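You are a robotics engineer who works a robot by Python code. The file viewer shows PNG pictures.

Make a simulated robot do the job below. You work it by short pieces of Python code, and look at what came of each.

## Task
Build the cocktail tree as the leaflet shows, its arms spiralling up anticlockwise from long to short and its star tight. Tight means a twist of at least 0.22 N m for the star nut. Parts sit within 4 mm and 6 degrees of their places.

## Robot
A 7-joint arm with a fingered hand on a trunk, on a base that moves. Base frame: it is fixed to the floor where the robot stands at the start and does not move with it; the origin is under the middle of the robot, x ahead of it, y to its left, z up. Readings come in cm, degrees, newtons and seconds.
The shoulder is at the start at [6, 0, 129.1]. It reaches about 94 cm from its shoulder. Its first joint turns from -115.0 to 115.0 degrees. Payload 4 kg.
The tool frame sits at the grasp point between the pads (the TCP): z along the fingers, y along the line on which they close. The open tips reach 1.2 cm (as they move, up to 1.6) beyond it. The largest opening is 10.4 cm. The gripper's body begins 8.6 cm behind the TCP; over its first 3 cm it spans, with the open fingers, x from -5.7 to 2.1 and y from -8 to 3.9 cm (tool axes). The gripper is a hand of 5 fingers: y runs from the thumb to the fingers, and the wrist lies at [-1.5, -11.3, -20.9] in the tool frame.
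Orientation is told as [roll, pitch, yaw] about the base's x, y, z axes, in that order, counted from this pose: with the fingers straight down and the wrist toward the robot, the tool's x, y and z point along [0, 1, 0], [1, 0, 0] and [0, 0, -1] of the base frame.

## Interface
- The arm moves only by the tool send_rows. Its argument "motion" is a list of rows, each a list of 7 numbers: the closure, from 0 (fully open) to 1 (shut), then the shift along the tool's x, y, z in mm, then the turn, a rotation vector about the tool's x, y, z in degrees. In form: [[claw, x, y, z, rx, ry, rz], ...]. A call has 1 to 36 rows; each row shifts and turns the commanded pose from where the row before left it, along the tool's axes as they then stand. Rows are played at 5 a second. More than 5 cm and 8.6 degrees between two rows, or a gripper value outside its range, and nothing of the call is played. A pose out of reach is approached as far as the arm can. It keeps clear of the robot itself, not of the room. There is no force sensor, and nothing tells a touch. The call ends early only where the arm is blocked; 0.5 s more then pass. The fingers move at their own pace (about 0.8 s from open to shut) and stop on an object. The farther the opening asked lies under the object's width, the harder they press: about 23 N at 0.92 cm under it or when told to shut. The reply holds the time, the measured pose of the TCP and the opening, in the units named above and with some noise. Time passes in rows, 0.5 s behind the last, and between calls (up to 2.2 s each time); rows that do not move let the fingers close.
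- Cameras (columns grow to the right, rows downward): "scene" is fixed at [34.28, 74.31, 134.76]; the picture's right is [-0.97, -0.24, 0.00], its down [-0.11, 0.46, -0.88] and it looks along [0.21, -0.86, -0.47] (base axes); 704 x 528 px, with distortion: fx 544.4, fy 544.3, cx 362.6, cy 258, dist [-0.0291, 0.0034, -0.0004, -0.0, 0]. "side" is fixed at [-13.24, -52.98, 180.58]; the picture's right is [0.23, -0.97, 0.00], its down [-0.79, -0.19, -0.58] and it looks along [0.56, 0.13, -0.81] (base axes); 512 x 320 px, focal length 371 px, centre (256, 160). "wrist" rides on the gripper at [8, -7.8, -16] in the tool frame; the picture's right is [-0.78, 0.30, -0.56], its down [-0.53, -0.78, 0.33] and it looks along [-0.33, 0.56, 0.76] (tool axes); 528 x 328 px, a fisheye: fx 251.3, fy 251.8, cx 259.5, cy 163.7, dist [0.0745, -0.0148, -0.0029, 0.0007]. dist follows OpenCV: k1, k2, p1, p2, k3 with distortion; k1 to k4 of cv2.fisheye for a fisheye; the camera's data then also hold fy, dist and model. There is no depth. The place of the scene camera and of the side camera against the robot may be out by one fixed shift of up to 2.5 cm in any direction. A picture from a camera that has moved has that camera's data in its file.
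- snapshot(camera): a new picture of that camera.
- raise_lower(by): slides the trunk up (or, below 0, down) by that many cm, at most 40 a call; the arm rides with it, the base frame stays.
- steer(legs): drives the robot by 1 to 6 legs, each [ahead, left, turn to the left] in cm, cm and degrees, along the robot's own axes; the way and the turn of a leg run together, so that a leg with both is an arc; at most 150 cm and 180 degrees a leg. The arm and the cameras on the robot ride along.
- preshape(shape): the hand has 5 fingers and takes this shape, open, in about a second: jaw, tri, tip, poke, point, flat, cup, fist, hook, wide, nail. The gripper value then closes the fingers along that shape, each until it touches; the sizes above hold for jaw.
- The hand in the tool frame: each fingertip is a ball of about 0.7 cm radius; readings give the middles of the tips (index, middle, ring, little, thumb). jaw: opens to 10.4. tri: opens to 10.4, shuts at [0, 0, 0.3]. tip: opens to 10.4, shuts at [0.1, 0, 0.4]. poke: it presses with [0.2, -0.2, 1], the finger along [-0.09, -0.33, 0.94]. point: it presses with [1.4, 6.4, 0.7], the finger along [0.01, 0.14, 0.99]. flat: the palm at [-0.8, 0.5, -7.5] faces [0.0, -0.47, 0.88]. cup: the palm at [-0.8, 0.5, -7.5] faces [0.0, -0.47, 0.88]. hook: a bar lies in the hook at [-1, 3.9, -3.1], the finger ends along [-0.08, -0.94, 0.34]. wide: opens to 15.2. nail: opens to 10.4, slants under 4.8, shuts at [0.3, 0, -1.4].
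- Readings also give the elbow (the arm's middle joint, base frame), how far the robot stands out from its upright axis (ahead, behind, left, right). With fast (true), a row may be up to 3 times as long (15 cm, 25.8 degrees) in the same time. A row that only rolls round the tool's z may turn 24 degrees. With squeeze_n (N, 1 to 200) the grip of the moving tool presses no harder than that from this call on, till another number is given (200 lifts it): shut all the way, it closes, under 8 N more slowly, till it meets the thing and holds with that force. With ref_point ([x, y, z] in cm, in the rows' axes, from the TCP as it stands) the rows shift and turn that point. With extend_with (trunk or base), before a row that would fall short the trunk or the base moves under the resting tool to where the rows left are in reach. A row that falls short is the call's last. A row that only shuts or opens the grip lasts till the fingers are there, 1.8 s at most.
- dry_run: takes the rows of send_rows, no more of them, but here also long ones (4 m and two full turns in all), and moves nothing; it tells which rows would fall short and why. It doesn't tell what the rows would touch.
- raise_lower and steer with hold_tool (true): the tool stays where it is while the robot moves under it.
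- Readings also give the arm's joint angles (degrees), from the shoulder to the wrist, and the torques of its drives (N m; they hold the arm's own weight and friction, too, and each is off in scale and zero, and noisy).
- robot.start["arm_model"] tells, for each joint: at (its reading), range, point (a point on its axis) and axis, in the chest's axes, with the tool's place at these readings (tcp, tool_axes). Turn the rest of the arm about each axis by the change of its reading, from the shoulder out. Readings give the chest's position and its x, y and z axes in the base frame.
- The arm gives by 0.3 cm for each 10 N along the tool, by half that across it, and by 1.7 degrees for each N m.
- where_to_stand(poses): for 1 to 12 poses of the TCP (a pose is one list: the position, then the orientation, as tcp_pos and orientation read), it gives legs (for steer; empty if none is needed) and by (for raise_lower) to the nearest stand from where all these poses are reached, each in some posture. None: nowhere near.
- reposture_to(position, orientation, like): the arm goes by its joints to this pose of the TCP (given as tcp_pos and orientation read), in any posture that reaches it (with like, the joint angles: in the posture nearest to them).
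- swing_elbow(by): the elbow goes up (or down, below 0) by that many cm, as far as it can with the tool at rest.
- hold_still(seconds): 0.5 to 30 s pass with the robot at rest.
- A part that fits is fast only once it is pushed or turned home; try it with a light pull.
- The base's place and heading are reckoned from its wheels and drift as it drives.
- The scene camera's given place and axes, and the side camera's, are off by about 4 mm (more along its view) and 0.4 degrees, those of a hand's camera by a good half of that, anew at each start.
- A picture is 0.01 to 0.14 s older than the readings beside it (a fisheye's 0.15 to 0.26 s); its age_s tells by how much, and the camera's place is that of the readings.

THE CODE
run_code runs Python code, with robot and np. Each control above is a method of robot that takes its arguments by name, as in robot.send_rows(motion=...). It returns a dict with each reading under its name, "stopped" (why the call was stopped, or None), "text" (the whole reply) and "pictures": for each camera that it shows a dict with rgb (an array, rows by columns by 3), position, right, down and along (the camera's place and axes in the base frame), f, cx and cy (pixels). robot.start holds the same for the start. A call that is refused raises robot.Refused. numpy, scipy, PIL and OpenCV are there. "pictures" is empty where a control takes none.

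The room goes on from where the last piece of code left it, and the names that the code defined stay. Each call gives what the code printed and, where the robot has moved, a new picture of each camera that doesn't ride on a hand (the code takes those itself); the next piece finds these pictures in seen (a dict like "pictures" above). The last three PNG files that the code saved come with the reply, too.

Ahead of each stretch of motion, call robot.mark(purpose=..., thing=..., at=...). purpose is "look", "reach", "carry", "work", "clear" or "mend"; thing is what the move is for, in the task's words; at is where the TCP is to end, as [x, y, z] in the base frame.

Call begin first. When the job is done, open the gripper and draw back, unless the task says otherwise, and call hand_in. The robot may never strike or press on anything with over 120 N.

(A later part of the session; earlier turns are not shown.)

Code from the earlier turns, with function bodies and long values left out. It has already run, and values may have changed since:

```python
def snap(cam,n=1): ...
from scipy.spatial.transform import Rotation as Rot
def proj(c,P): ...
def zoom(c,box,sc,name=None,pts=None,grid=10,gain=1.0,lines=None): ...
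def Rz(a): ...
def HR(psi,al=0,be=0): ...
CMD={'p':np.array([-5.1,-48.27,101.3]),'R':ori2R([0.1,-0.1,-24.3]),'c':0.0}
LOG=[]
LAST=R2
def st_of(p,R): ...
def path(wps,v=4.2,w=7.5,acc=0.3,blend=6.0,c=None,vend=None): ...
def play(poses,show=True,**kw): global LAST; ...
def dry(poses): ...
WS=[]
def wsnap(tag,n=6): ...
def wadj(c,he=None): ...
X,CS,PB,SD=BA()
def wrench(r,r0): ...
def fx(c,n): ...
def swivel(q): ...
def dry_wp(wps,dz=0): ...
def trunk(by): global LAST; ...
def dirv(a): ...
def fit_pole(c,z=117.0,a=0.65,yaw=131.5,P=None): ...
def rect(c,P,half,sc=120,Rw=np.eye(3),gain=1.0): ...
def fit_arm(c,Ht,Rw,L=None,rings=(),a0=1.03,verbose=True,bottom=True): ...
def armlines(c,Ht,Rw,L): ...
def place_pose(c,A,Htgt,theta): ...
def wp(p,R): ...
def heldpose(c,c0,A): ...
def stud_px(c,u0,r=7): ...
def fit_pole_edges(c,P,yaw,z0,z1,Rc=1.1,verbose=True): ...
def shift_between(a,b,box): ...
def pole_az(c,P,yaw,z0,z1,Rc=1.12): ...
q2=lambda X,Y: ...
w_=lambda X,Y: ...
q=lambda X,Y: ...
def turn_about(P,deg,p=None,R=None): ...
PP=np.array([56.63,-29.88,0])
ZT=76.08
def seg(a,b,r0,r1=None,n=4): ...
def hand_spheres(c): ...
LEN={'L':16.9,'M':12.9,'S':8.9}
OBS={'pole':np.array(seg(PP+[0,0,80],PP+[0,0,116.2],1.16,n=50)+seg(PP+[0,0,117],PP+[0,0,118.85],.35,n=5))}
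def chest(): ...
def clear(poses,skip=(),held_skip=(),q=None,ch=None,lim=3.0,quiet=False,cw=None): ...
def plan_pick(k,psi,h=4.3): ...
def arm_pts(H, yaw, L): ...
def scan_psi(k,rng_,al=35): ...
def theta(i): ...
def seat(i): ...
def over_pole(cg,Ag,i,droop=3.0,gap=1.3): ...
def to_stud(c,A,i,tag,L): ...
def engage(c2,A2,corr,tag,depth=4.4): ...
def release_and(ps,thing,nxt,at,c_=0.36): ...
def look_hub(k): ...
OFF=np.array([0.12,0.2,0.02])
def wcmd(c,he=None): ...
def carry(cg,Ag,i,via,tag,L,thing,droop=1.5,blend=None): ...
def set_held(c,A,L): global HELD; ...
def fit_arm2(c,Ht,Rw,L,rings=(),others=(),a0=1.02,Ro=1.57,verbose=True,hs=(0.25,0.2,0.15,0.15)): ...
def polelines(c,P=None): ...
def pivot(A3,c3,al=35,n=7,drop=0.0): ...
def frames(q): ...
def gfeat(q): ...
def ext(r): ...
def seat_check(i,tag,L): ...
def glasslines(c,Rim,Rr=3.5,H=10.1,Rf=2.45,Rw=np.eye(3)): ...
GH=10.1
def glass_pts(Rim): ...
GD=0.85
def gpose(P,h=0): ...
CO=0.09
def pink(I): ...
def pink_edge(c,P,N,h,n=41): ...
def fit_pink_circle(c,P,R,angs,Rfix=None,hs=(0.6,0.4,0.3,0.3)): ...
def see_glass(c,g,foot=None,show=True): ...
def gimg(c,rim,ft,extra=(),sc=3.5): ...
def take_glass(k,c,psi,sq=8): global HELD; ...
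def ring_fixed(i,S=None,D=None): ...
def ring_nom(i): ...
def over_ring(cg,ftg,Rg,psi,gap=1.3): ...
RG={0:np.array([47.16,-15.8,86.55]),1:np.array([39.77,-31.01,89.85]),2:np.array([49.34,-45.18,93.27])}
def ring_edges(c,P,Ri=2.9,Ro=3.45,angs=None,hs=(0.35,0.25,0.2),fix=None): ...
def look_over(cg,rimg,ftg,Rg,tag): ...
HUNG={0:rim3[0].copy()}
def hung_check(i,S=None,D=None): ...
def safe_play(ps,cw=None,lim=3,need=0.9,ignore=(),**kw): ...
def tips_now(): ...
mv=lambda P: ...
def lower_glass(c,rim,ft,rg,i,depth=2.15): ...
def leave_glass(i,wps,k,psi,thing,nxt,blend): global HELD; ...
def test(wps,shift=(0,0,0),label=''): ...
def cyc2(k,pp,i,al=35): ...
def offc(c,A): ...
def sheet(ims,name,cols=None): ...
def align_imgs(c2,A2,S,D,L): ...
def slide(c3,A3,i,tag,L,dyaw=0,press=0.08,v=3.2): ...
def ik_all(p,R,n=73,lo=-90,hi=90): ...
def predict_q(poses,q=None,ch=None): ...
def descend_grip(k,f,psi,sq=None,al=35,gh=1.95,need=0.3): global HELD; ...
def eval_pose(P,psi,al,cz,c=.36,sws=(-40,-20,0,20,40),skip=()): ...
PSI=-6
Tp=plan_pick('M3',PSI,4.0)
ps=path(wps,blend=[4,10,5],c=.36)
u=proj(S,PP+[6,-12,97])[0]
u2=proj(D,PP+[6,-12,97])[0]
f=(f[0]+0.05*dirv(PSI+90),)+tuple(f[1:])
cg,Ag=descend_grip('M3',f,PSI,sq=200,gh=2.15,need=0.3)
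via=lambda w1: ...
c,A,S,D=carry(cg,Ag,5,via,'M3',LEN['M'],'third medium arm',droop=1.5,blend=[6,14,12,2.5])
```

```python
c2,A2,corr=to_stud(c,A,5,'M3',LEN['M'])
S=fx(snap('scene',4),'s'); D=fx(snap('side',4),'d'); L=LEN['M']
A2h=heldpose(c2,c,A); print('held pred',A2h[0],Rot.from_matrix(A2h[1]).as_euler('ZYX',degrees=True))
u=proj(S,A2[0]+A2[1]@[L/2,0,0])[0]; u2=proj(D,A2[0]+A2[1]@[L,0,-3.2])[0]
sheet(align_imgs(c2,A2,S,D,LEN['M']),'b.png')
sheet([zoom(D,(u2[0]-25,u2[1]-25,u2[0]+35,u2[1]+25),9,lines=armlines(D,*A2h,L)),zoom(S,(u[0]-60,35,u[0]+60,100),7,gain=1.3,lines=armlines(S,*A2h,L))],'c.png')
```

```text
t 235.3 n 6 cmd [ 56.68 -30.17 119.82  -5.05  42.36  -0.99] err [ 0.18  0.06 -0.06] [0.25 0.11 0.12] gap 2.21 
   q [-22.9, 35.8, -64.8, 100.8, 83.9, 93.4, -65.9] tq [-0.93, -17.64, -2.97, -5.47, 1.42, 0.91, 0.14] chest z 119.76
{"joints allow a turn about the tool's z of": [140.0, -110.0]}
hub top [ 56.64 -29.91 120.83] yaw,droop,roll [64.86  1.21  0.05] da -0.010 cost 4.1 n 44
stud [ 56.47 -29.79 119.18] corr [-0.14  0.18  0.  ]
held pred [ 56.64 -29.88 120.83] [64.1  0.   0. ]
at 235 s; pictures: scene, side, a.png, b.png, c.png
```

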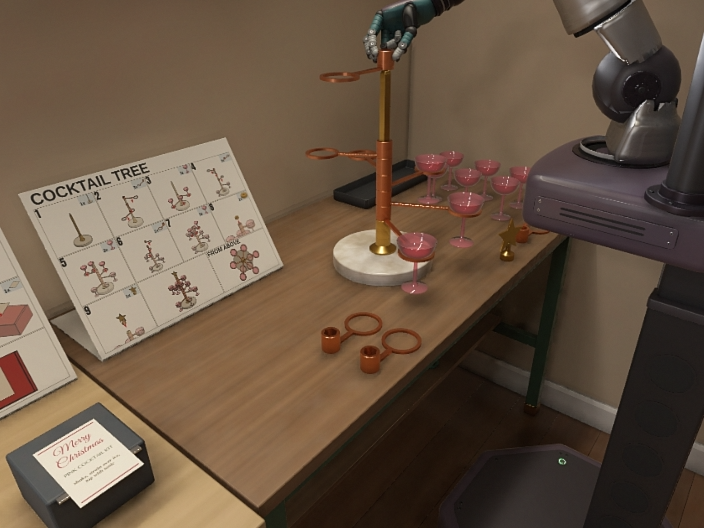

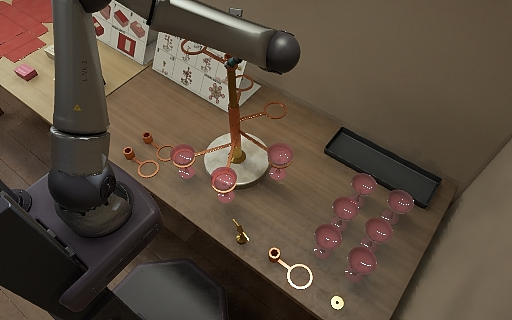

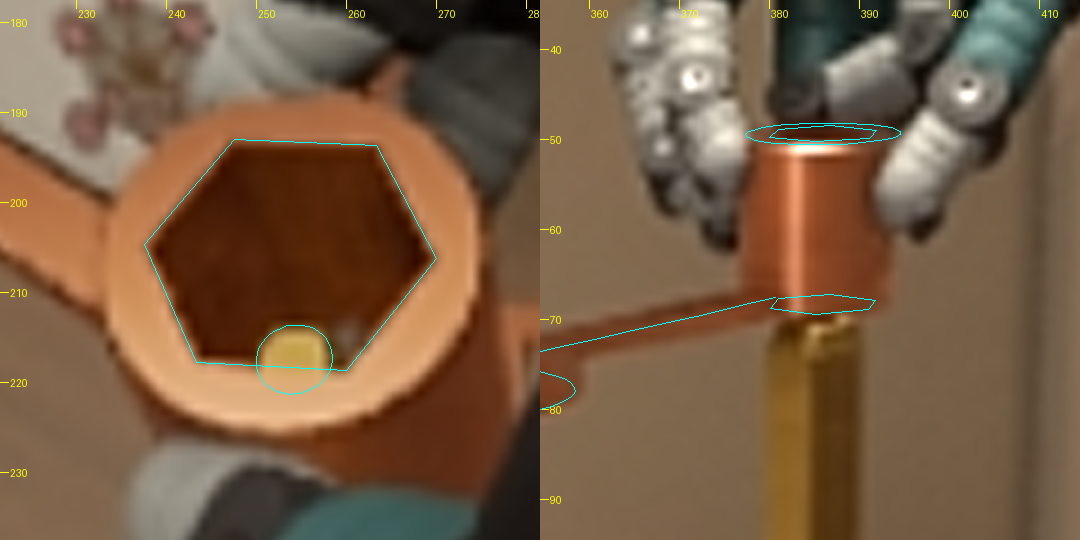

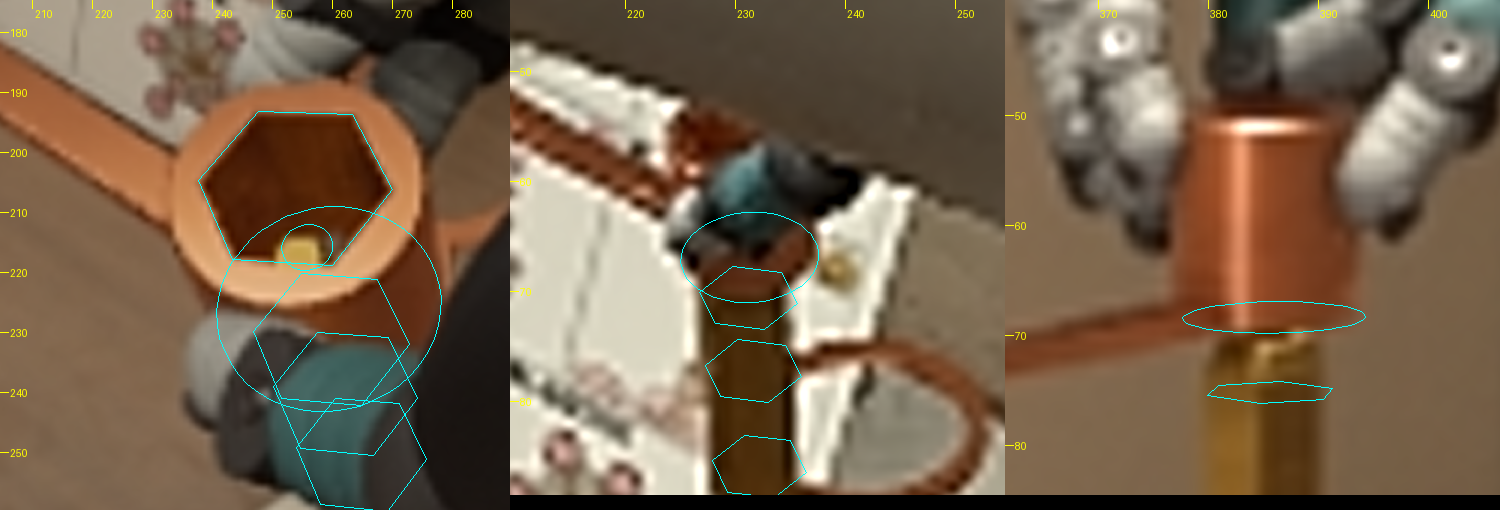

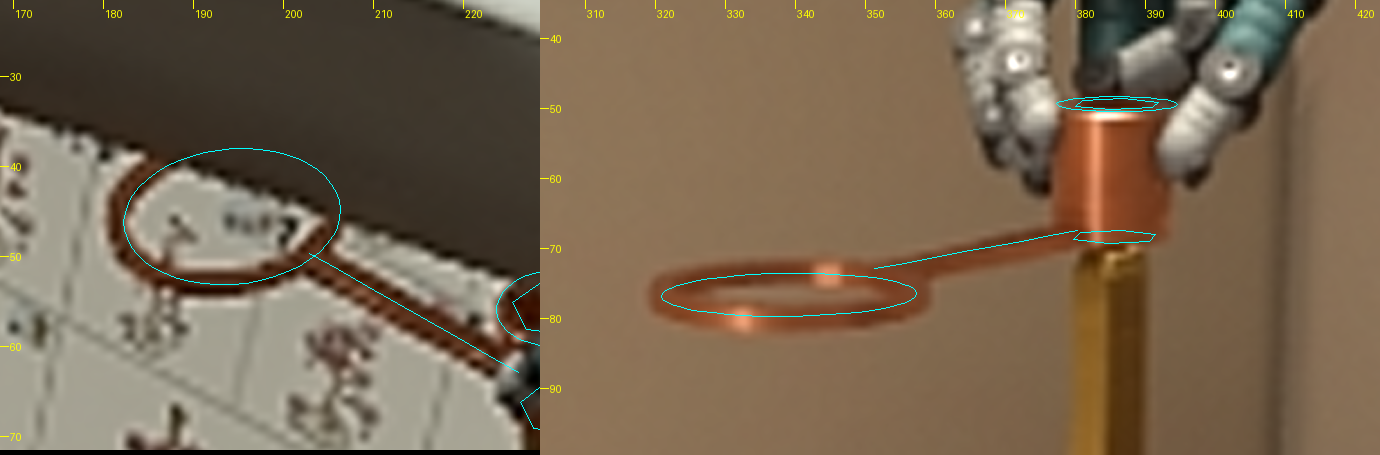

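```python
A2=(A2[0],Rz(64.5))
c3,A3,f3,fp,ok,im=engage(c2,A2,np.array([-0.07,0.14,0]),'M3'); print(ok,ext(LAST)[0]); im.save('b.png')
if ok:
    ims=slide(c3,A3,5,'M3',LEN['M']); sheet(ims,'a.png')
```

```text
t 237.4 n 8 cmd [ 56.61 -30.03 115.42  -5.05  42.36  -0.99] err [0.18 0.07 0.21] [0.35 0.1  0.02] gap 2.19 
   q [-20.9, 39.9, -61.7, 103.6, 87.1, 92.2, -71.5] tq [-1.73, -18.36, -2.37, -4.64, 1.79, 0.95, 0.07] chest z 119.76
{"joints allow a turn about the tool's z of": [150.0, -120.0]}
hub (array([ 56.57, -29.78, 116.43]), np.float64(64.65437778873093), np.float64(1.0259570854990456), np.float64(0.006912081700686188)) slip [-0.   -0.01  0.  ] 
pole top (array([ 56.4 , -29.85, 117.05]), np.float64(123.89203973620072), np.float64(0.710452804893657), np.float64(0.008232815957439294))
True [-2.92  1.26  1.89 -0.61  0.31 -0.37]
clearance: {'M2*': (-0.1, 'held', 7), 'pole': (0.27, 'thumb', 5), 'M2': (1.03, 'middle', 7)} of 8
  q end [-14.  49. -51. 106.  93.  88. -83.] min margin 23.0 min|q6| 88.0 max step 3.0 unreach 0
every row is in reach
t 239.3 n 8 cmd [ 56.61 -30.03 105.86  -5.05  42.36  -0.99] err [ 0.2  -0.01  0.14] [0.34 0.   0.02] gap 2.18 
   q [-15.9, 50.7, -54.0, 106.3, 95.0, 90.3, -82.9] tq [-3.44, -19.33, -1.6, -3.36, 0.83, 0.96, 0.09] chest z 119.77
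{"joints allow a turn about the tool's z of": [170.0, -140.0]}
ring (array([ 62.41, -18.03, 103.77]), np.float64(3.131365155731414), np.float64(0.039443469649515374), np.int64(27)) r 13.19 yaw err -0.12
ring (array([ 62.43, -18.01, 103.77]), np.float64(3.1936896855338124), np.float64(0.028304931179100157), np.int64(43)) r 13.21 yaw err -0.16
pole shift (array([-0.01, -0.18], dtype=float32), 0.809) (array([-0.1 ,  0.21], dtype=float32), 0.99) force [-4.01 -0.98  5.12 -0.53 -0.08 -0.51] [[0.98, 1.68, 0.44], [-0.89, 2.02, 0.3], [-2.47, -0.41, -6.65], [-3.77, -0.54, -7.04], [-0.03, -2.1, 0.31]]
at 239 s; pictures: scene, side, b.png, a.png
```

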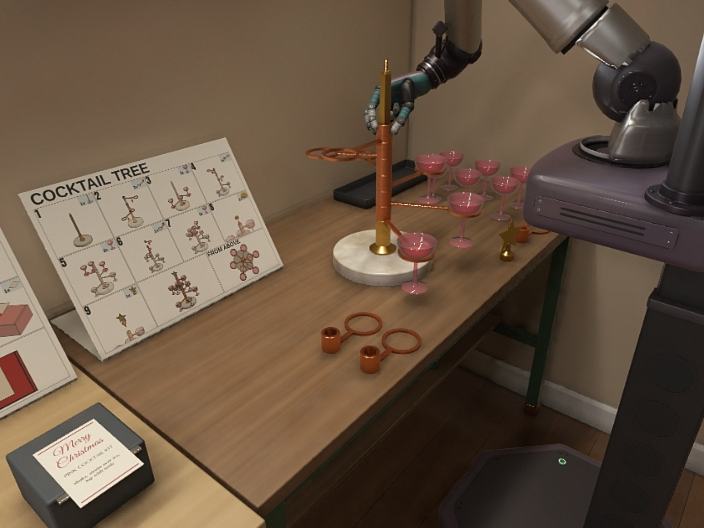

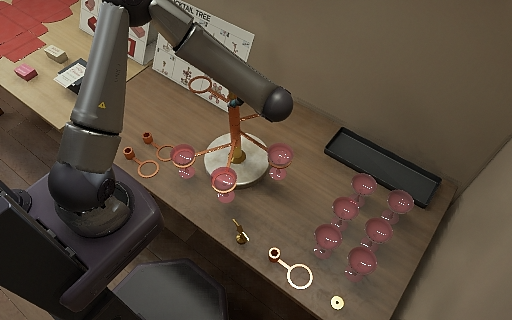

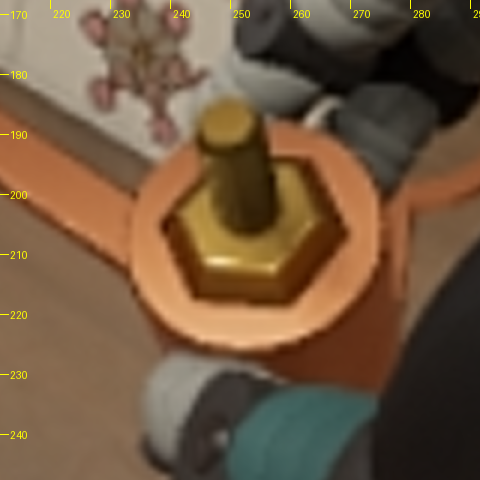

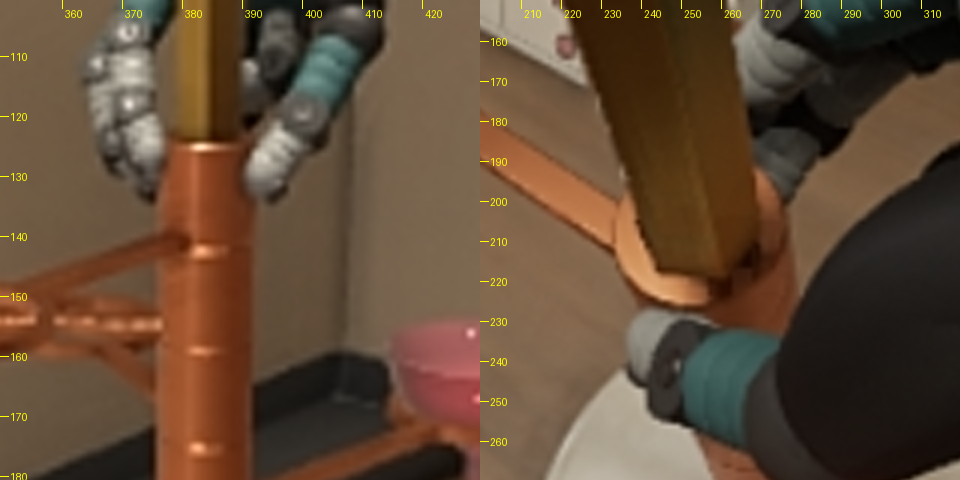

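```python
HELD=None; OBS['M3']=arm_pts(PP+[0,0,seat(5)],theta(5),LEN['M']); print(GD,CO,GH)
GD=0.65
def short(o): return (float(o[0]),o[1],[(a[0],a[1][0],a[2]) for a in o[2:]])
for k in ('g32','g22','g12'):
    for psi in (-100,-84,-69,-54,-39,-24,-9,6,21,36,51):
        print(k,psi,short(eval_pose(gpose(PB[k])+OFF,psi,0,119.7,c=CO,skip=(k,),sws=(-30,0,30))))
for i in (3,4,5):
    for psi in (-100,-69,-40,-10,20,50,80):
        P=ring_nom(i)+[0,0,2.47-GD+.37]; print(i,psi,short(eval_pose(P,psi,0,119.7,c=CO,skip=('M%d'%(i-2),),sws=(-30,0,30))),[a[2] for a in eval_pose(P+[0,0,9.5],psi,0,119.7,sws=(0,))[2:]])
```

```text
0.85 0.09 10.1
g32 -100 (60.3, (1.0, 'g33', 'middle'), [(-30, 10.1, 24), (0, 11.2, 32), (30, 11.2, 47)])
g32 -84 (58.7, (1.4, 'g33', 'middle'), [(-30, 11.3, 13), (0, 11.3, 19), (30, 11.3, 35)])
g32 -69 (58.1, (2.4, 'g33', 'middle'), [(-30, 12.3, 14), (0, 12.3, 9), (30, 12.3, 24)])
g32 -54 (58.4, (1.5, 'g22', 'thumb'), [(-30, 13.8, 22), (0, 14.1, 8), (30, 14.1, 15)])
g32 -39 (59.5, (0.5, 'g22', 'thumb'), [(-30, 15.7, 33), (0, 16.4, 18), (30, 16.4, 14)])
g32 -24 (61.5, (0.1, 'g22', 'thumb'), [(-30, 16.7, 44), (0, 16.7, 30), (30, 16.7, 24)])
g32 -9 (63.9, (0.5, 'g22', 'thumb'), [(-30, 16.6, 54), (0, 16.6, 43), (30, 16.6, 38)])
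g32 6 (66.8, (1.6, 'g22', 'thumb'), [(-30, 16.6, 65), (0, 16.6, 58), (30, 16.6, 54)])
g32 21 (69.7, (3.0, 'g22', 'thumb'), [(-30, 16.6, 79), (0, 16.6, 76), (30, 16.6, 75)])
g32 36 (72.5, (2.8, 'g33', 'thumb'), [])
g32 51 (75.1, (1.6, 'g33', 'thumb'), [])
g22 -100 (51.5, (0.4, 'g23', 'middle'), [(-30, 9.7, 8), (0, 9.7, 24), (30, 9.7, 44)])
g22 -84 (50.2, (1.2, 'g23', 'middle'), [(-30, 11.2, 6), (0, 11.2, 13), (30, 11.2, 33)])
g22 -69 (49.9, (2.1, 'g32', 'index'), [(-30, 13.2, 18), (0, 13.2, 6), (30, 13.2, 23)])
g22 -54 (50.5, (1.0, 'g32', 'index'), [(-30, 15.6, 28), (0, 15.6, 9), (30, 15.6, 11)])
g22 -39 (52.0, (0.4, 'g32', 'index'), [(-30, 16.7, 38), (0, 16.7, 18), (30, 16.7, 4)])
g22 -24 (54.2, (0.2, 'g12', 'thumb'), [(-30, 16.7, 47), (0, 16.7, 29), (30, 16.7, 16)])
g22 -9 (56.8, (0.4, 'g12', 'thumb'), [(-30, 16.6, 56), (0, 16.6, 40), (30, 16.6, 29)])
g22 6 (59.7, (1.1, 'g32', 'middle'), [(-30, 16.6, 65), (0, 16.6, 51), (30, 16.6, 43)])
g22 21 (62.6, (2.3, 'g32', 'middle'), [(-30, 16.6, 74), (0, 16.6, 63), (30, 16.6, 57)])
g22 36 (65.4, (1.4, 'g23', 'thumb'), [(-30, 16.6, 83), (0, 16.6, 75), (30, 16.6, 71)])
g22 51 (67.8, (0.4, 'g23', 'thumb'), [(-30, 16.7, 92), (0, 16.7, 87), (30, 16.7, 85)])
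g12 -100 (43.9, (0.4, 'g13', 'middle'), [(-30, 13.9, 6), (0, 13.9, 21), (30, 13.9, 42)])
g12 -84 (43.1, (1.1, 'g13', 'middle'), [(-30, 16.4, 18), (0, 16.4, 17), (30, 16.4, 33)])
g12 -69 (43.3, (2.3, 'g13', 'middle'), [(-30, 18.9, 29), (0, 18.9, 16), (30, 18.9, 22)])
g12 -54 (44.4, (1.3, 'g22', 'index'), [(-30, 21.1, 38), (0, 21.1, 18), (30, 21.1, 10)])
g12 -39 (46.3, (0.5, 'g22', 'index'), [(-30, 20.1, 46), (0, 20.1, 24), (30, 20.1, 2)])
g12 -24 (48.8, (0.4, 'g22', 'index'), [(-30, 19.1, 53), (0, 19.1, 32), (30, 19.1, 14)])
g12 -9 (51.6, (0.3, 'g22', 'middle'), [(-30, 18.2, 60), (0, 18.2, 41), (30, 18.2, 28)])
g12 6 (54.5, (0.9, 'g22', 'middle'), [(-30, 17.4, 67), (0, 17.4, 50), (30, 17.4, 41)])
g12 21 (57.3, (2.0, 'g22', 'middle'), [(-30, 16.9, 74), (0, 16.9, 60), (30, 16.9, 53)])
g12 36 (59.8, (1.4, 'g13', 'thumb'), [(-30, 16.6, 81), (0, 16.6, 69), (30, 16.6, 64)])
g12 51 (62.0, (0.4, 'g13', 'thumb'), [(-30, 16.7, 87), (0, 16.7, 78), (30, 16.7, 75)])
3 -100 (51.2, (2.6, 'pole', 'wrist'), [(-30, 2.6, 42), (0, 1.9, 52), (30, 0.9, 70)]) [60]
3 -69 (46.1, (-2.2, 'pole', 'wrist'), [(-30, -2.2, 16), (0, -2.2, 28), (30, -2.2, 50)]) [36]
3 -40 (44.1, (0.9, 'pole', 'wrist'), [(-30, 0.8, 17), (0, 0.9, 6), (30, 0.9, 29)]) [17]
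3 -10 (45.8, (-2.5, 'pole', 'cam'), [(-30, 5.2, 39), (0, 6.5, 17), (30, 6.5, 12)]) [25]
3 20 (50.5, (3.1, 'pole', 'cam'), [(-30, 7.9, 59), (0, 10.8, 40), (30, 11.5, 29)]) [48]
3 50 (56.3, (2.9, 'M2', 'index'), [(-30, 8.5, 77), (0, 12.4, 62), (30, 14.6, 55)]) [71]
3 80 (61.8, (2.9, 'M2', 'middle'), [(-30, 7.2, 93), (0, 11.2, 83), (30, 13.8, 79)]) [92]
4 -100 (54.4, (5.1, 'M3', 'thumb'), [(-30, 14.0, 57), (0, 12.6, 65), (30, 9.7, 80)]) [74]
4 -69 (48.6, (2.6, 'M3', 'thumb'), [(-30, 9.6, 30), (0, 9.5, 41), (30, 8.0, 61)]) [50]
4 -40 (45.2, (2.6, 'M3', 'thumb'), [(-30, 4.6, 15), (0, 4.6, 18), (30, 4.5, 40)]) [28]
4 -10 (45.2, (-0.2, 'pole', 'wrist'), [(-30, 0.5, 31), (0, 0.5, 10), (30, 0.5, 19)]) [22]
4 20 (48.7, (1.9, 'pole', 'wrist'), [(-30, 2.2, 52), (0, 2.4, 32), (30, 2.4, 23)]) [41]
4 50 (54.3, (-1.6, 'pole', 'cam'), [(-30, 4.7, 72), (0, 5.9, 56), (30, 6.4, 47)]) [64]
4 80 (60.1, (3.8, 'pole', 'cam'), [(-30, 5.7, 89), (0, 7.0, 78), (30, 7.7, 72)]) [87]
5 -100 (47.6, (5.2, 'pole', 'middle'), [(-30, 20.7, 60), (0, 20.6, 68), (30, 18.0, 85)]) [79]
5 -69 (41.6, (5.5, 'M2', 'index'), [(-30, 18.7, 35), (0, 18.7, 48), (30, 17.8, 69)]) [58]
5 -40 (37.3, (5.5, 'M2', 'middle'), [(-30, 15.5, 15), (0, 15.5, 26), (30, 15.5, 50)]) [36]
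5 -10 (35.9, (5.5, 'pole', 'palm'), [(-30, 11.2, 26), (0, 11.2, 5), (30, 11.2, 27)]) [21]
5 20 (38.5, (3.9, 'pole', 'palm'), [(-30, 6.7, 48), (0, 6.7, 24), (30, 6.7, 15)]) [35]
5 50 (43.6, (1.8, 'pole', 'wrist'), [(-30, 3.7, 68), (0, 3.7, 47), (30, 3.7, 35)]) [56]
5 80 (49.5, (3.5, 'pole', 'wrist'), [(-30, 5.0, 83), (0, 5.0, 66), (30, 5.0, 58)]) [77]
at 239 s; pictures: none, as the robot has not moved
```

```python
def leave_arm(wps,k,psi,thing,nxt,blend,c_first=.36,nfirst=2):
    Tp=gpose(PB[k],2.9); ps=path(wps+[(Tp+[0,0,8],psi,0),(Tp,psi,0)],blend=blend,c=CO)
    ps=[(P,R,c_first if j<nfirst else CO) for j,(P,R,_) in enumerate(ps)]
    r=clear(ps,lim=3); t=dry(ps+[(Tp-[0,0,2.9],HR(psi),CO)]); clear([(gpose(PB[k]),HR(psi),CO)])
    if not t.startswith('every') or min(v[0] for v in r.values())<0.45: raise RuntimeError(t)
    release_and(ps,thing,nxt,Tp-[0,0,2.9],c_=c_first)
    W=wsnap('pre'+k,4); return wcmd(W)
p=CMD['p']; s=st_of(p,CMD['R']); PSI=21
c=leave_arm([(p+6.5*dirv(s[3]-90)+[0,0,1.2],s[3],s[4]-2)],'g22',PSI,'third medium arm','fourth glass',[4,14],nfirst=3)
rim,ft=see_glass(c,np.r_[PB['g22'][:2],ZT+GH]); gimg(c,rim[0],ft[0]).save('a.png'); print(LAST['elbow'])
```

```text
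clearance: {'M3': (1.67, 'index', 0), 'g22': (1.97, 'index', 14), 'pole': (2.1, 'index', 0), 'M2': (2.55, 'middle', 0)} of 15
  q end [  28.   84.  -55.   54.   94.   88. -128.] min margin 19.0 min|q6| 88.0 max step 5.0 unreach 0
clearance: {'g22': (0.84, 'index', 0), 'g32': (2.24, 'middle', 0), 'g23': (2.56, 'thumb', 0), 'g12': (2.68, 'thumb', 0)} of 1
  q end [  29.   87.  -54.   53.   95.   86. -128.] min margin 29.0 min|q6| 86.0 max step 0 unreach 0
{"joints allow a turn about the tool's z of": [170.0, -140.0]}
t 245.2 n 15 cmd [ 41.73 -66.31  88.78  21.     0.     0.  ] err [ 0.06  0.17 -0.17] [ 0.22 -0.02  0.2 ] gap 9.63 
   q [28.2, 83.0, -54.4, 55.6, 93.2, 87.6, -128.2] tq [-2.31, -31.43, -3.96, -2.84, 0.76, 0.45, 0.08] chest z 119.66
{"joints allow a turn about the tool's z of": [100.0, -50.0]}
rim (array([ 41.88, -66.18,  86.18]), 3.82, 0.018, 29) foot (array([ 42.04, -66.29,  76.23]), 2.69, 0.04, 40) tilt [-0.9  0.6]
[37.42, -39.88, 124.04]
at 245 s; pictures: scene, side, a.png
```

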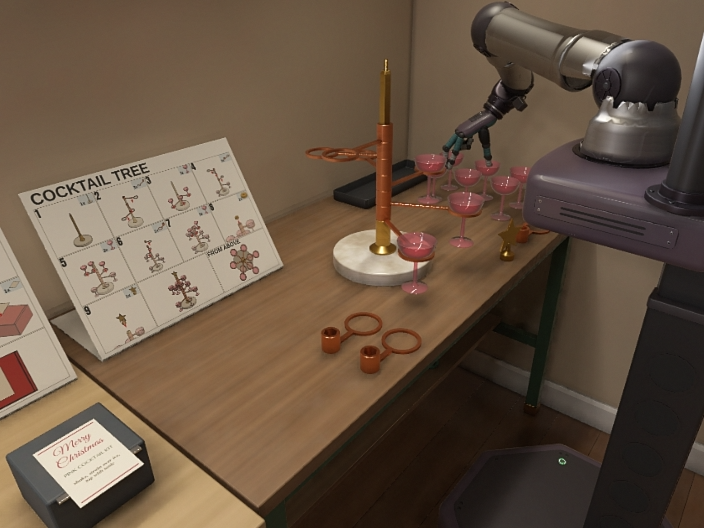

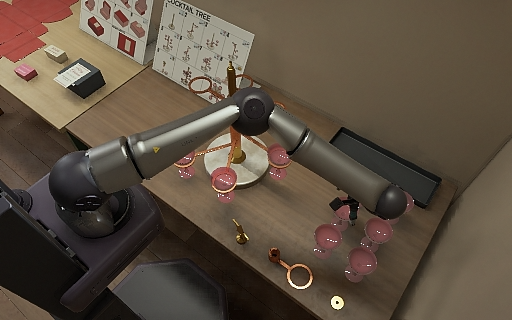

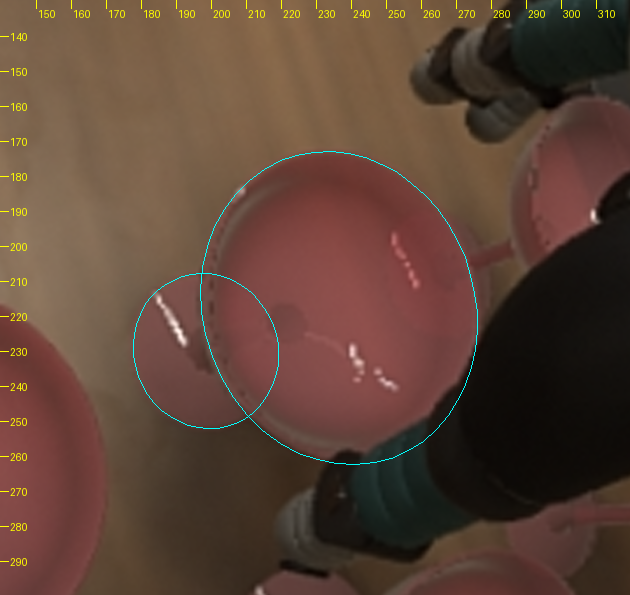

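```python
GD0=0.68; GD=GD0+(LOG[-1]['e'][2]-OFF[2]); print(GD)
cg,rimg,ftg=take_glass('g22',c,PSI,sq=8); GD=GD0
S=fx(snap('scene',4),'s'); D=fx(snap('side',4),'d'); print(ring_nom(3))
```

```text
0.4899999999999983
rim (array([ 41.88, -66.18,  86.18]), 3.82, 0.018, 29) foot (array([ 42.04, -66.29,  76.23]), 2.69, 0.04, 40) tilt [-0.9  0.6]
t 246.4 n 4 cmd [ 41.84 -66.43  86.04  21.     0.     0.  ] err [0.28 0.2  0.05] [0.32 0.01 0.2 ] gap 9.63 
   q [29.3, 85.6, -52.8, 53.2, 93.5, 85.5, -128.3] tq [-1.95, -30.57, -3.14, -3.08, 0.77, 0.43, 0.09] chest z 119.66
{"joints allow a turn about the tool's z of": [100.0, -40.0]}
rim (array([ 41.41, -66.23,  86.18]), 3.822, 0.02, 32) foot (array([ 41.7 , -66.27,  76.23]), 2.618, 0.025, 41) tilt [-1.7  0.2]
t 248.0 n 1 cmd [ 41.84 -66.43  86.04  21.     0.     0.  ] err [0.3  0.2  0.05] [0.32 0.01 0.2 ] gap 7.41 
   q [29.3, 85.6, -52.8, 53.2, 93.6, 85.5, -128.4] tq [-2.27, -30.94, -3.65, -2.75, 0.75, 0.55, 0.17] chest z 119.66
{"joints allow a turn about the tool's z of": [100.0, -40.0]}
[[0.88, 4.19, 0.47], [-0.9, 4.18, 0.41], [-2.5, -0.65, -5.67], [-3.67, -0.7, -6.17], [0.0, -4.5, 0.34]]
rim (array([ 41.7 , -66.25,  86.18]), 3.824, 0.027, 28) foot (array([ 41.76, -66.29,  76.23]), 2.633, 0.024, 40) tilt [-0.4  0.2]
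[ 63.86 -40.56  96.75]
at 248 s; pictures: scene, side, a.png
```

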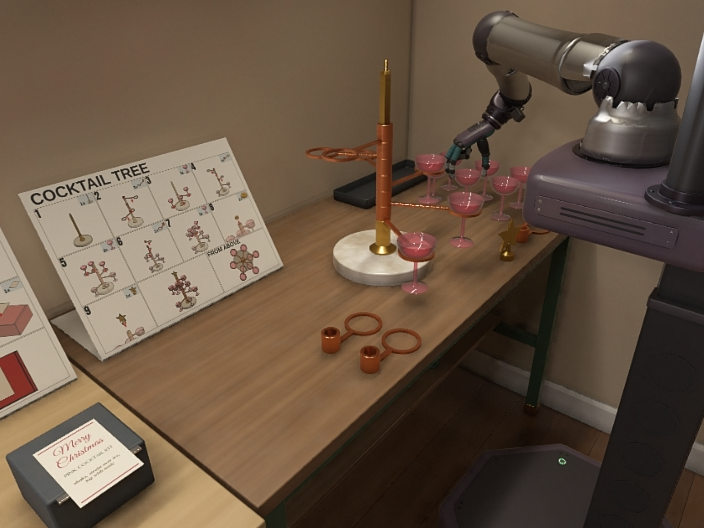

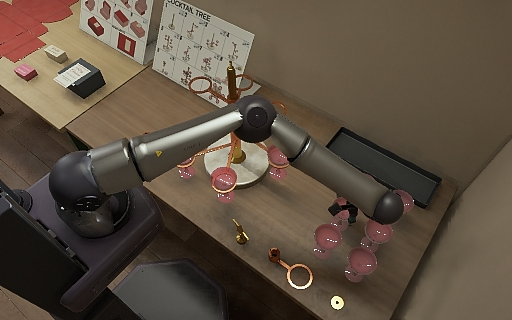

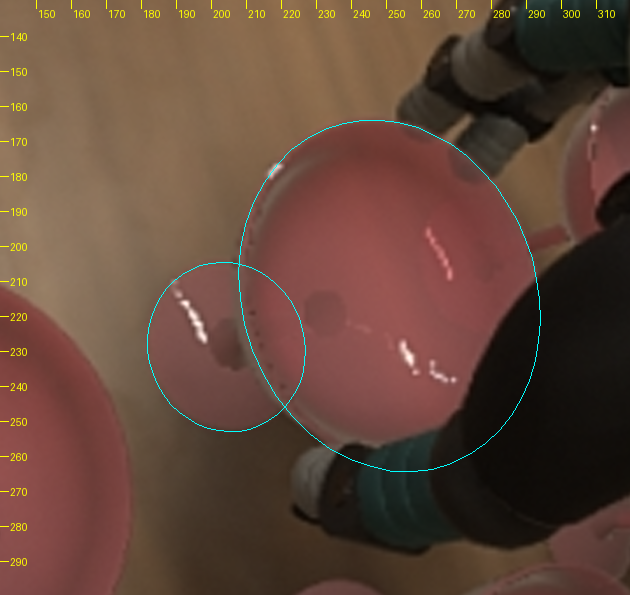

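```python
RG[3]=np.array([63.92,-40.52,96.78]); PS2=35
T=over_ring(cg,ftg,RG[3],PS2); print(T)
robot.mark(purpose='carry',thing='fourth glass',at=(T-[0,0,9]).round(1).tolist())
p=CMD['p']; ps=path([(p+[0,0,15],PSI,0),(np.r_[57,-55,T[2]+2],30,0),(T+[-1,-2,1.8],PS2,0),(T,PS2,0)],v=3.4,acc=0.2,blend=[8,12,2.5])
safe_play(ps,cw=.3,lim=4); print(LAST['fingertips'],LAST['elbow'])
c,rim,ft,rg=look_over(cg,rimg,ftg,RG[3],'g4')
```

```text
[ 63.98 -40.61 108.27]
clearance: {'table*': (0.44, 'held', 0), 'M1*': (1.07, 'held', 19), 'g23*': (2.51, 'held', 0), 'g32': (2.51, 'middle', 0), 'g12*': (2.81, 'held', 0), 'g23': (2.91, 'thumb', 0), 'g32*': (3.02, 'held', 0), 'g12': (3.31, 'thumb', 0)} of 20
  q end [ -18.   60.  -67.   78.   90.   90. -113.] min margin 19.0 min|q6| 86.0 max step 5.0 unreach 0
t 253.4 n 20 cmd [ 63.98 -40.61 108.27  35.     0.     0.  ] err [0.33 0.11 0.2 ] [ 0.14 -0.02  0.1 ] gap 6.88 
   q [-16.6, 56.1, -61.3, 78.5, 84.8, 86.6, -112.5] tq [-2.17, -26.09, -4.82, -3.94, 0.91, 0.49, 0.16] chest z 119.7
{"joints allow a turn about the tool's z of": [210.0, -80.0]}
[[0.89, 3.94, 0.37], [-0.91, 4.01, 0.45], [-2.52, -0.5, -6.61], [-3.71, -0.49, -7.11], [0.06, -4.25, 0.3]] [44.65, -16.53, 139.22]
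rim (array([ 63.95, -40.26, 108.41]), 3.659, 0.024, 34) foot (array([ 63.59, -40.08,  98.46]), 2.565, 0.024, 41) tilt [ 2.1 -1. ]
slip rim [0.11 0.24 0.  ] foot [-0.33  0.44  0.  ] 
ring (array([ 63.88, -40.77,  96.78]), np.float64(3.1536079468590494), np.float64(0.008607647097248238), np.int64(36)) expected [ 63.92 -40.52  96.78] foot-ring [-0.29  0.69  1.68]
at 253 s; pictures: scene, side, a.png
```

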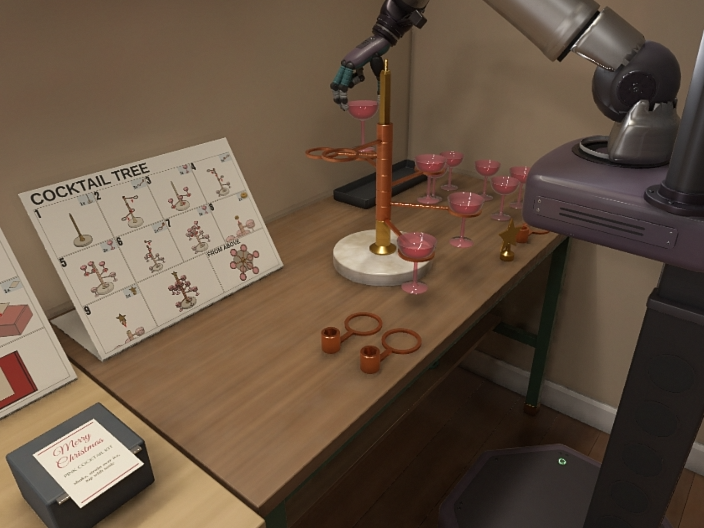

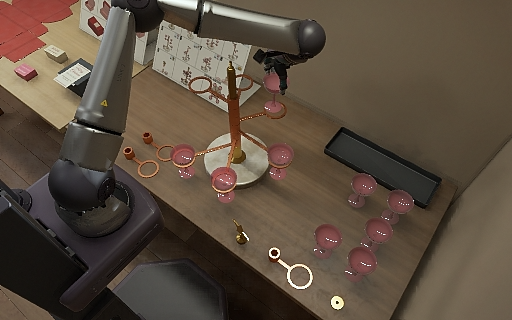

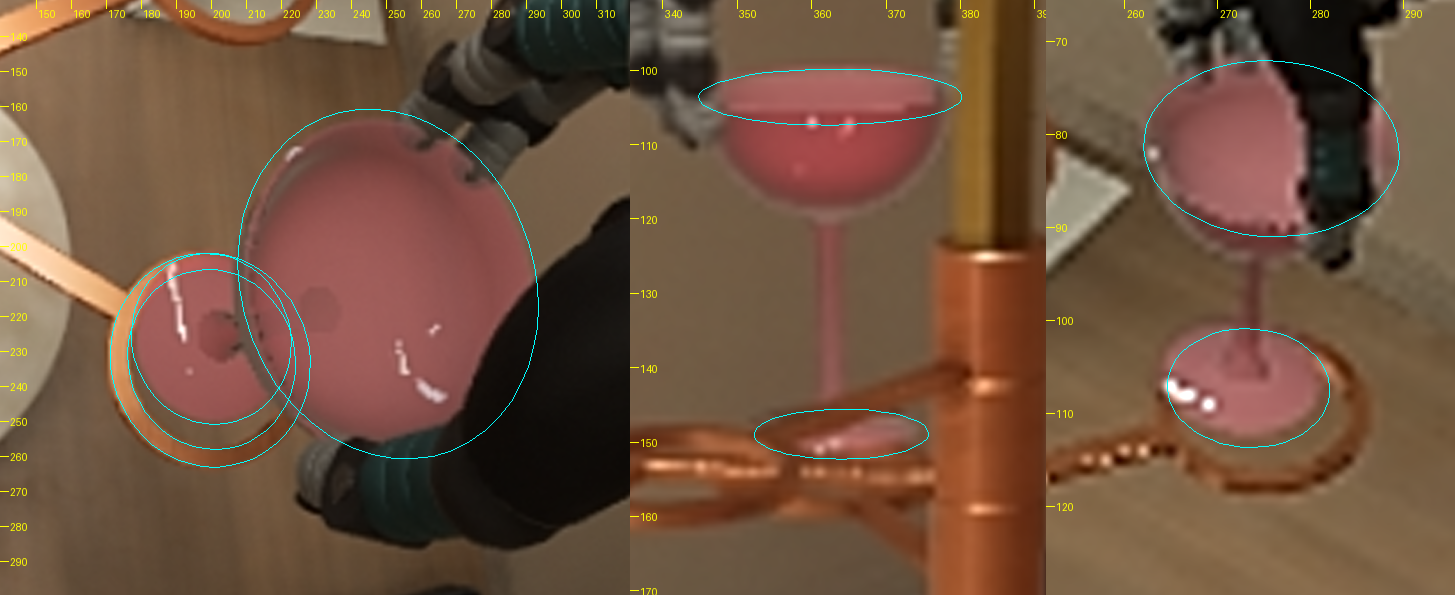

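```python
print([(round(l['r']['time']),l['r']['finger_gap']) for l in LOG if 100<l['r']['time']<165 or l['r']['time']>244])
S=fx(snap('scene',8),'s'); D=fx(snap('side',8),'d'); W=wsnap('chk',4); cw_=wcmd(W)
g0=[w for w in WS if w['tag']=='gripg22'][0]
sheet([zoom(S,(335,85,390,160),9,gain=1.3),zoom(D,(255,62,295,125),10.7,gain=1.3)],'a.png')
sheet([zoom(g0,(170,145,305,280),5.5,gain=1.3),zoom(cw_,(170,145,305,280),5.5,gain=1.3)],'b.png')
```

```text
[(103, 9.39), (104, 9.39), (106, 6.49), (111, 6.36), (113, 6.36), (115, 6.32), (118, 9.65), (123, 9.64), (124, 9.64), (126, 7.42), (127, 7.44), (132, 7.42), (134, 7.42), (136, 7.41), (137, 9.62), (141, 9.59), (142, 9.58), (144, 7.49), (148, 7.49), (150, 7.49), (152, 7.5), (161, 9.66), (245, 9.63), (246, 9.63), (248, 7.41), (253, 6.88)]
at 253 s; pictures: a.png, b.png
```

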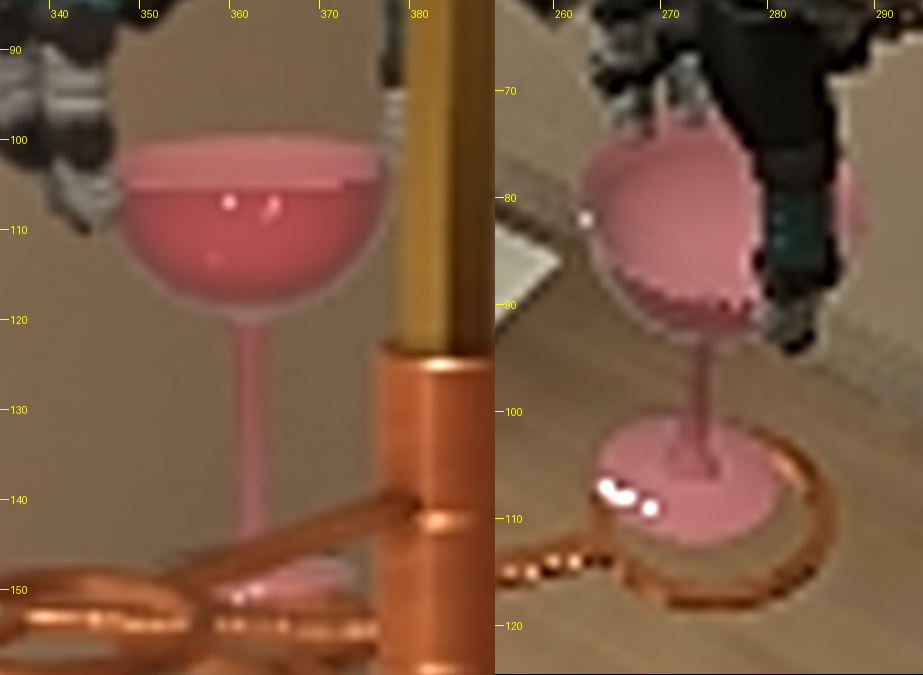

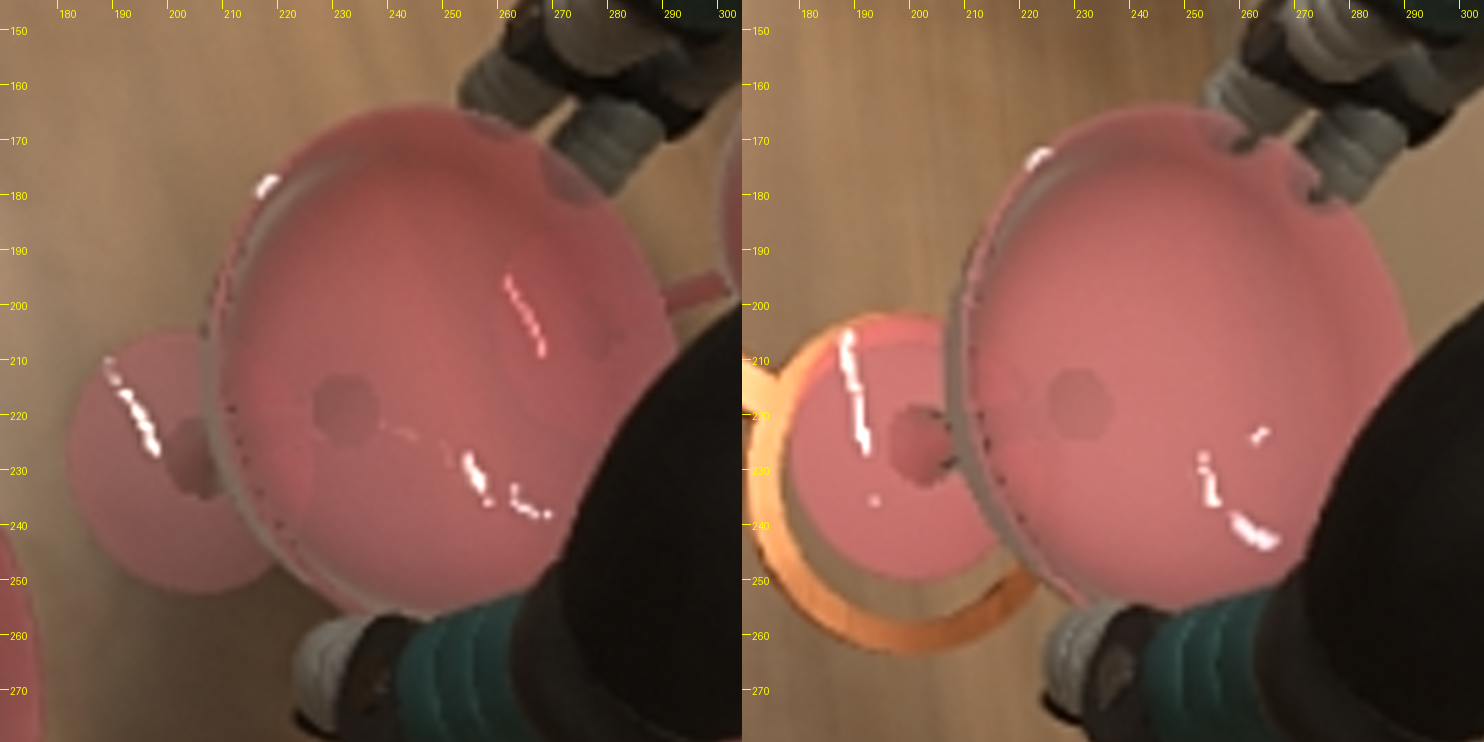

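```python
rim3,ft3=lower_glass(c,rim,ft,rg,3,depth=2.1); print(LAST['elbow'])
```

```text
t 255.5 n 8 cmd [ 63.91 -41.13 104.71  34.98  -2.03  -1.12] err [0.11 0.17 0.03] [ 0.35 -0.09 -0.01] gap 6.88 
   q [-15.7, 58.5, -59.2, 81.4, 88.4, 83.4, -118.5] tq [-1.86, -25.62, -4.34, -3.98, 1.14, 0.32, 0.07] chest z 119.65
{"joints allow a turn about the tool's z of": [240.0, -100.0]}
rim (array([ 63.83, -40.93, 104.84]), 3.814, 0.029, 32) foot (array([ 64.35, -40.74,  94.88]), 2.62, 0.066, 37) tilt [-3.  -1.1]
slip [-0.06 -0.16  0.  ] [0.47 0.03 0.  ]
Traceback (most recent call last):
  File "code111", line 1, in <module>
    rim3,ft3=lower_glass(c,rim,ft,rg,3,depth=2.1); print(LAST['elbow'])
             ~~~~~~~~~~~^^^^^^^^^^^^^^^^^^^^^^^^^
  File "code71", line 9, in lower_glass
    if np.linalg.norm(s1)>0.25 or np.linalg.norm(s2)>0.45: gimg(c2,rim2[0],ft2[0]).save('a.png'); raise RuntimeError('glass slipped')
                                                                                                  ^^^^^^^^^^^^^^^^^^^^^^^^^^^^^^^^^^^
RuntimeError: glass slipped
at 256 s; pictures: scene, side, a.png
```

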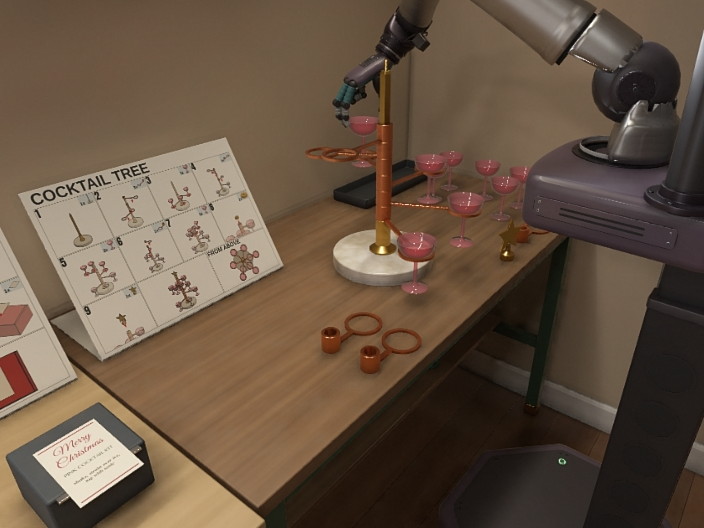

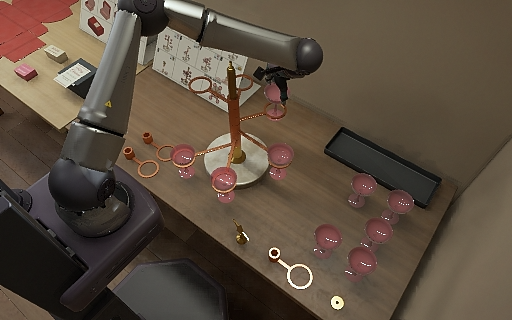

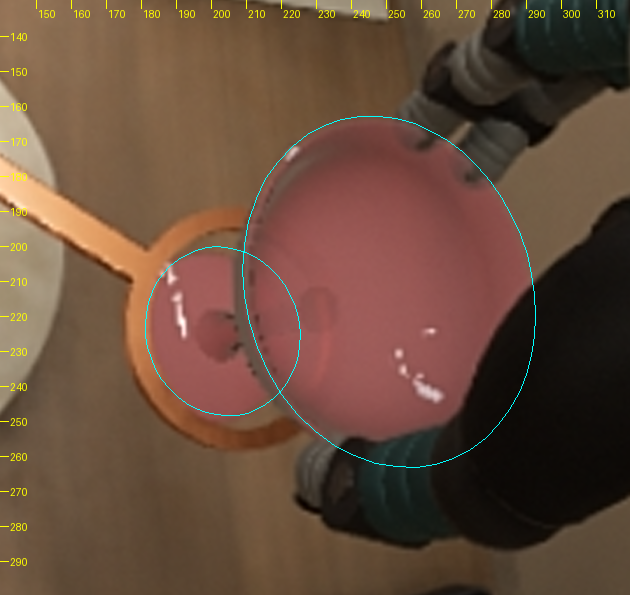

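```python
def seat_glass(c,rim,ft,rg,i,depth=2.15,lev=True):
    # c,rim,ft: latest good estimate
    ax=rim-ft; ax/=np.linalg.norm(ax); rv=np.cross(ax,[0,0,1.]); dR=Rot.from_rotvec(rv if lev and np.degrees(np.linalg.norm(rv))>0.6 else 0*rv).as_matrix()
    tgt=np.r_[rg[:2],rg[2]+0.25+depth]; R=dR@c['cR']; p=tgt+dR@(c['cp']+c['off']-rim)-c['off']
    ps=path([wp(p+[0,0,2.0],R),wp(p+[0,0,0.5],R)],v=1.7,acc=0.45,blend=1)+[(p+[0,0,0.15],R,1.0),(p,R,1.0)]
    clear(ps,lim=1.2,cw=.33); t=dry(ps)
    if not t.startswith('every'): raise RuntimeError(t)
    play(ps); print(LAST['fingertips'],ext(LAST)[0]); mv=lambda P,cc:cc['tp']+cc['tR']@c['tR'].T@(P-c['tp'])
    W=wsnap('seat_g%d'%i,2); c3=wcmd(W); rim3,ft3=see_glass(c3,mv(rim,c3),mv(ft,c3)); print('slip',rim3[0]-mv(rim,c3),ft3[0]-mv(ft,c3))
    HUNG[i]=rim3[0].copy(); sheet([gimg(c3,rim3[0],ft3[0],sc=2.8)]+hung_check(i),'a.png'); return rim3[0],ft3[0]
c2=wcmd([w for w in WS if w['tag']=='thru3'][-1])
rim3,ft3=seat_glass(c2,np.array([63.84,-40.9,104.84]),np.array([63.88,-40.77,94.88]),rg,3,depth=2.15)
```

```text
clearance: {'M1*': (-0.49, 'held', 5), 'M1': (0.79, 'index', 6)} of 7
  q end [ -15.   64.  -56.   82.   92.   79. -123.] min margin 32.0 min|q6| 79.0 max step 1.0 unreach 0
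t 257.3 n 7 cmd [ 63.95 -41.    99.05  35.    -2.51  -0.5 ] err [0.23 0.34 0.06] [ 0.31  0.1  -0.02] gap 6.87 
   q [-15.1, 63.4, -56.1, 82.5, 92.1, 79.6, -122.9] tq [-0.99, -24.41, -3.93, -3.04, 0.85, 0.08, 0.05] chest z 119.72
{"joints allow a turn about the tool's z of": [90.0, -90.0]}
[[0.89, 3.94, 0.37], [-0.91, 4.01, 0.45], [-2.52, -0.5, -6.61], [-3.71, -0.49, -7.11], [-0.02, -4.32, 0.32]] [-1.62  2.62  4.82 -0.42 -0.03 -0.23]
rim (array([ 63.93, -40.85,  99.18]), 3.819, 0.023, 35) foot (array([ 63.95, -40.82,  89.22]), 2.627, 0.02, 40) tilt [-0.1 -0.2]
slip [ 0.05 -0.08  0.  ] [ 0.06 -0.05  0.  ]
at 257 s; pictures: scene, side, a.png
```

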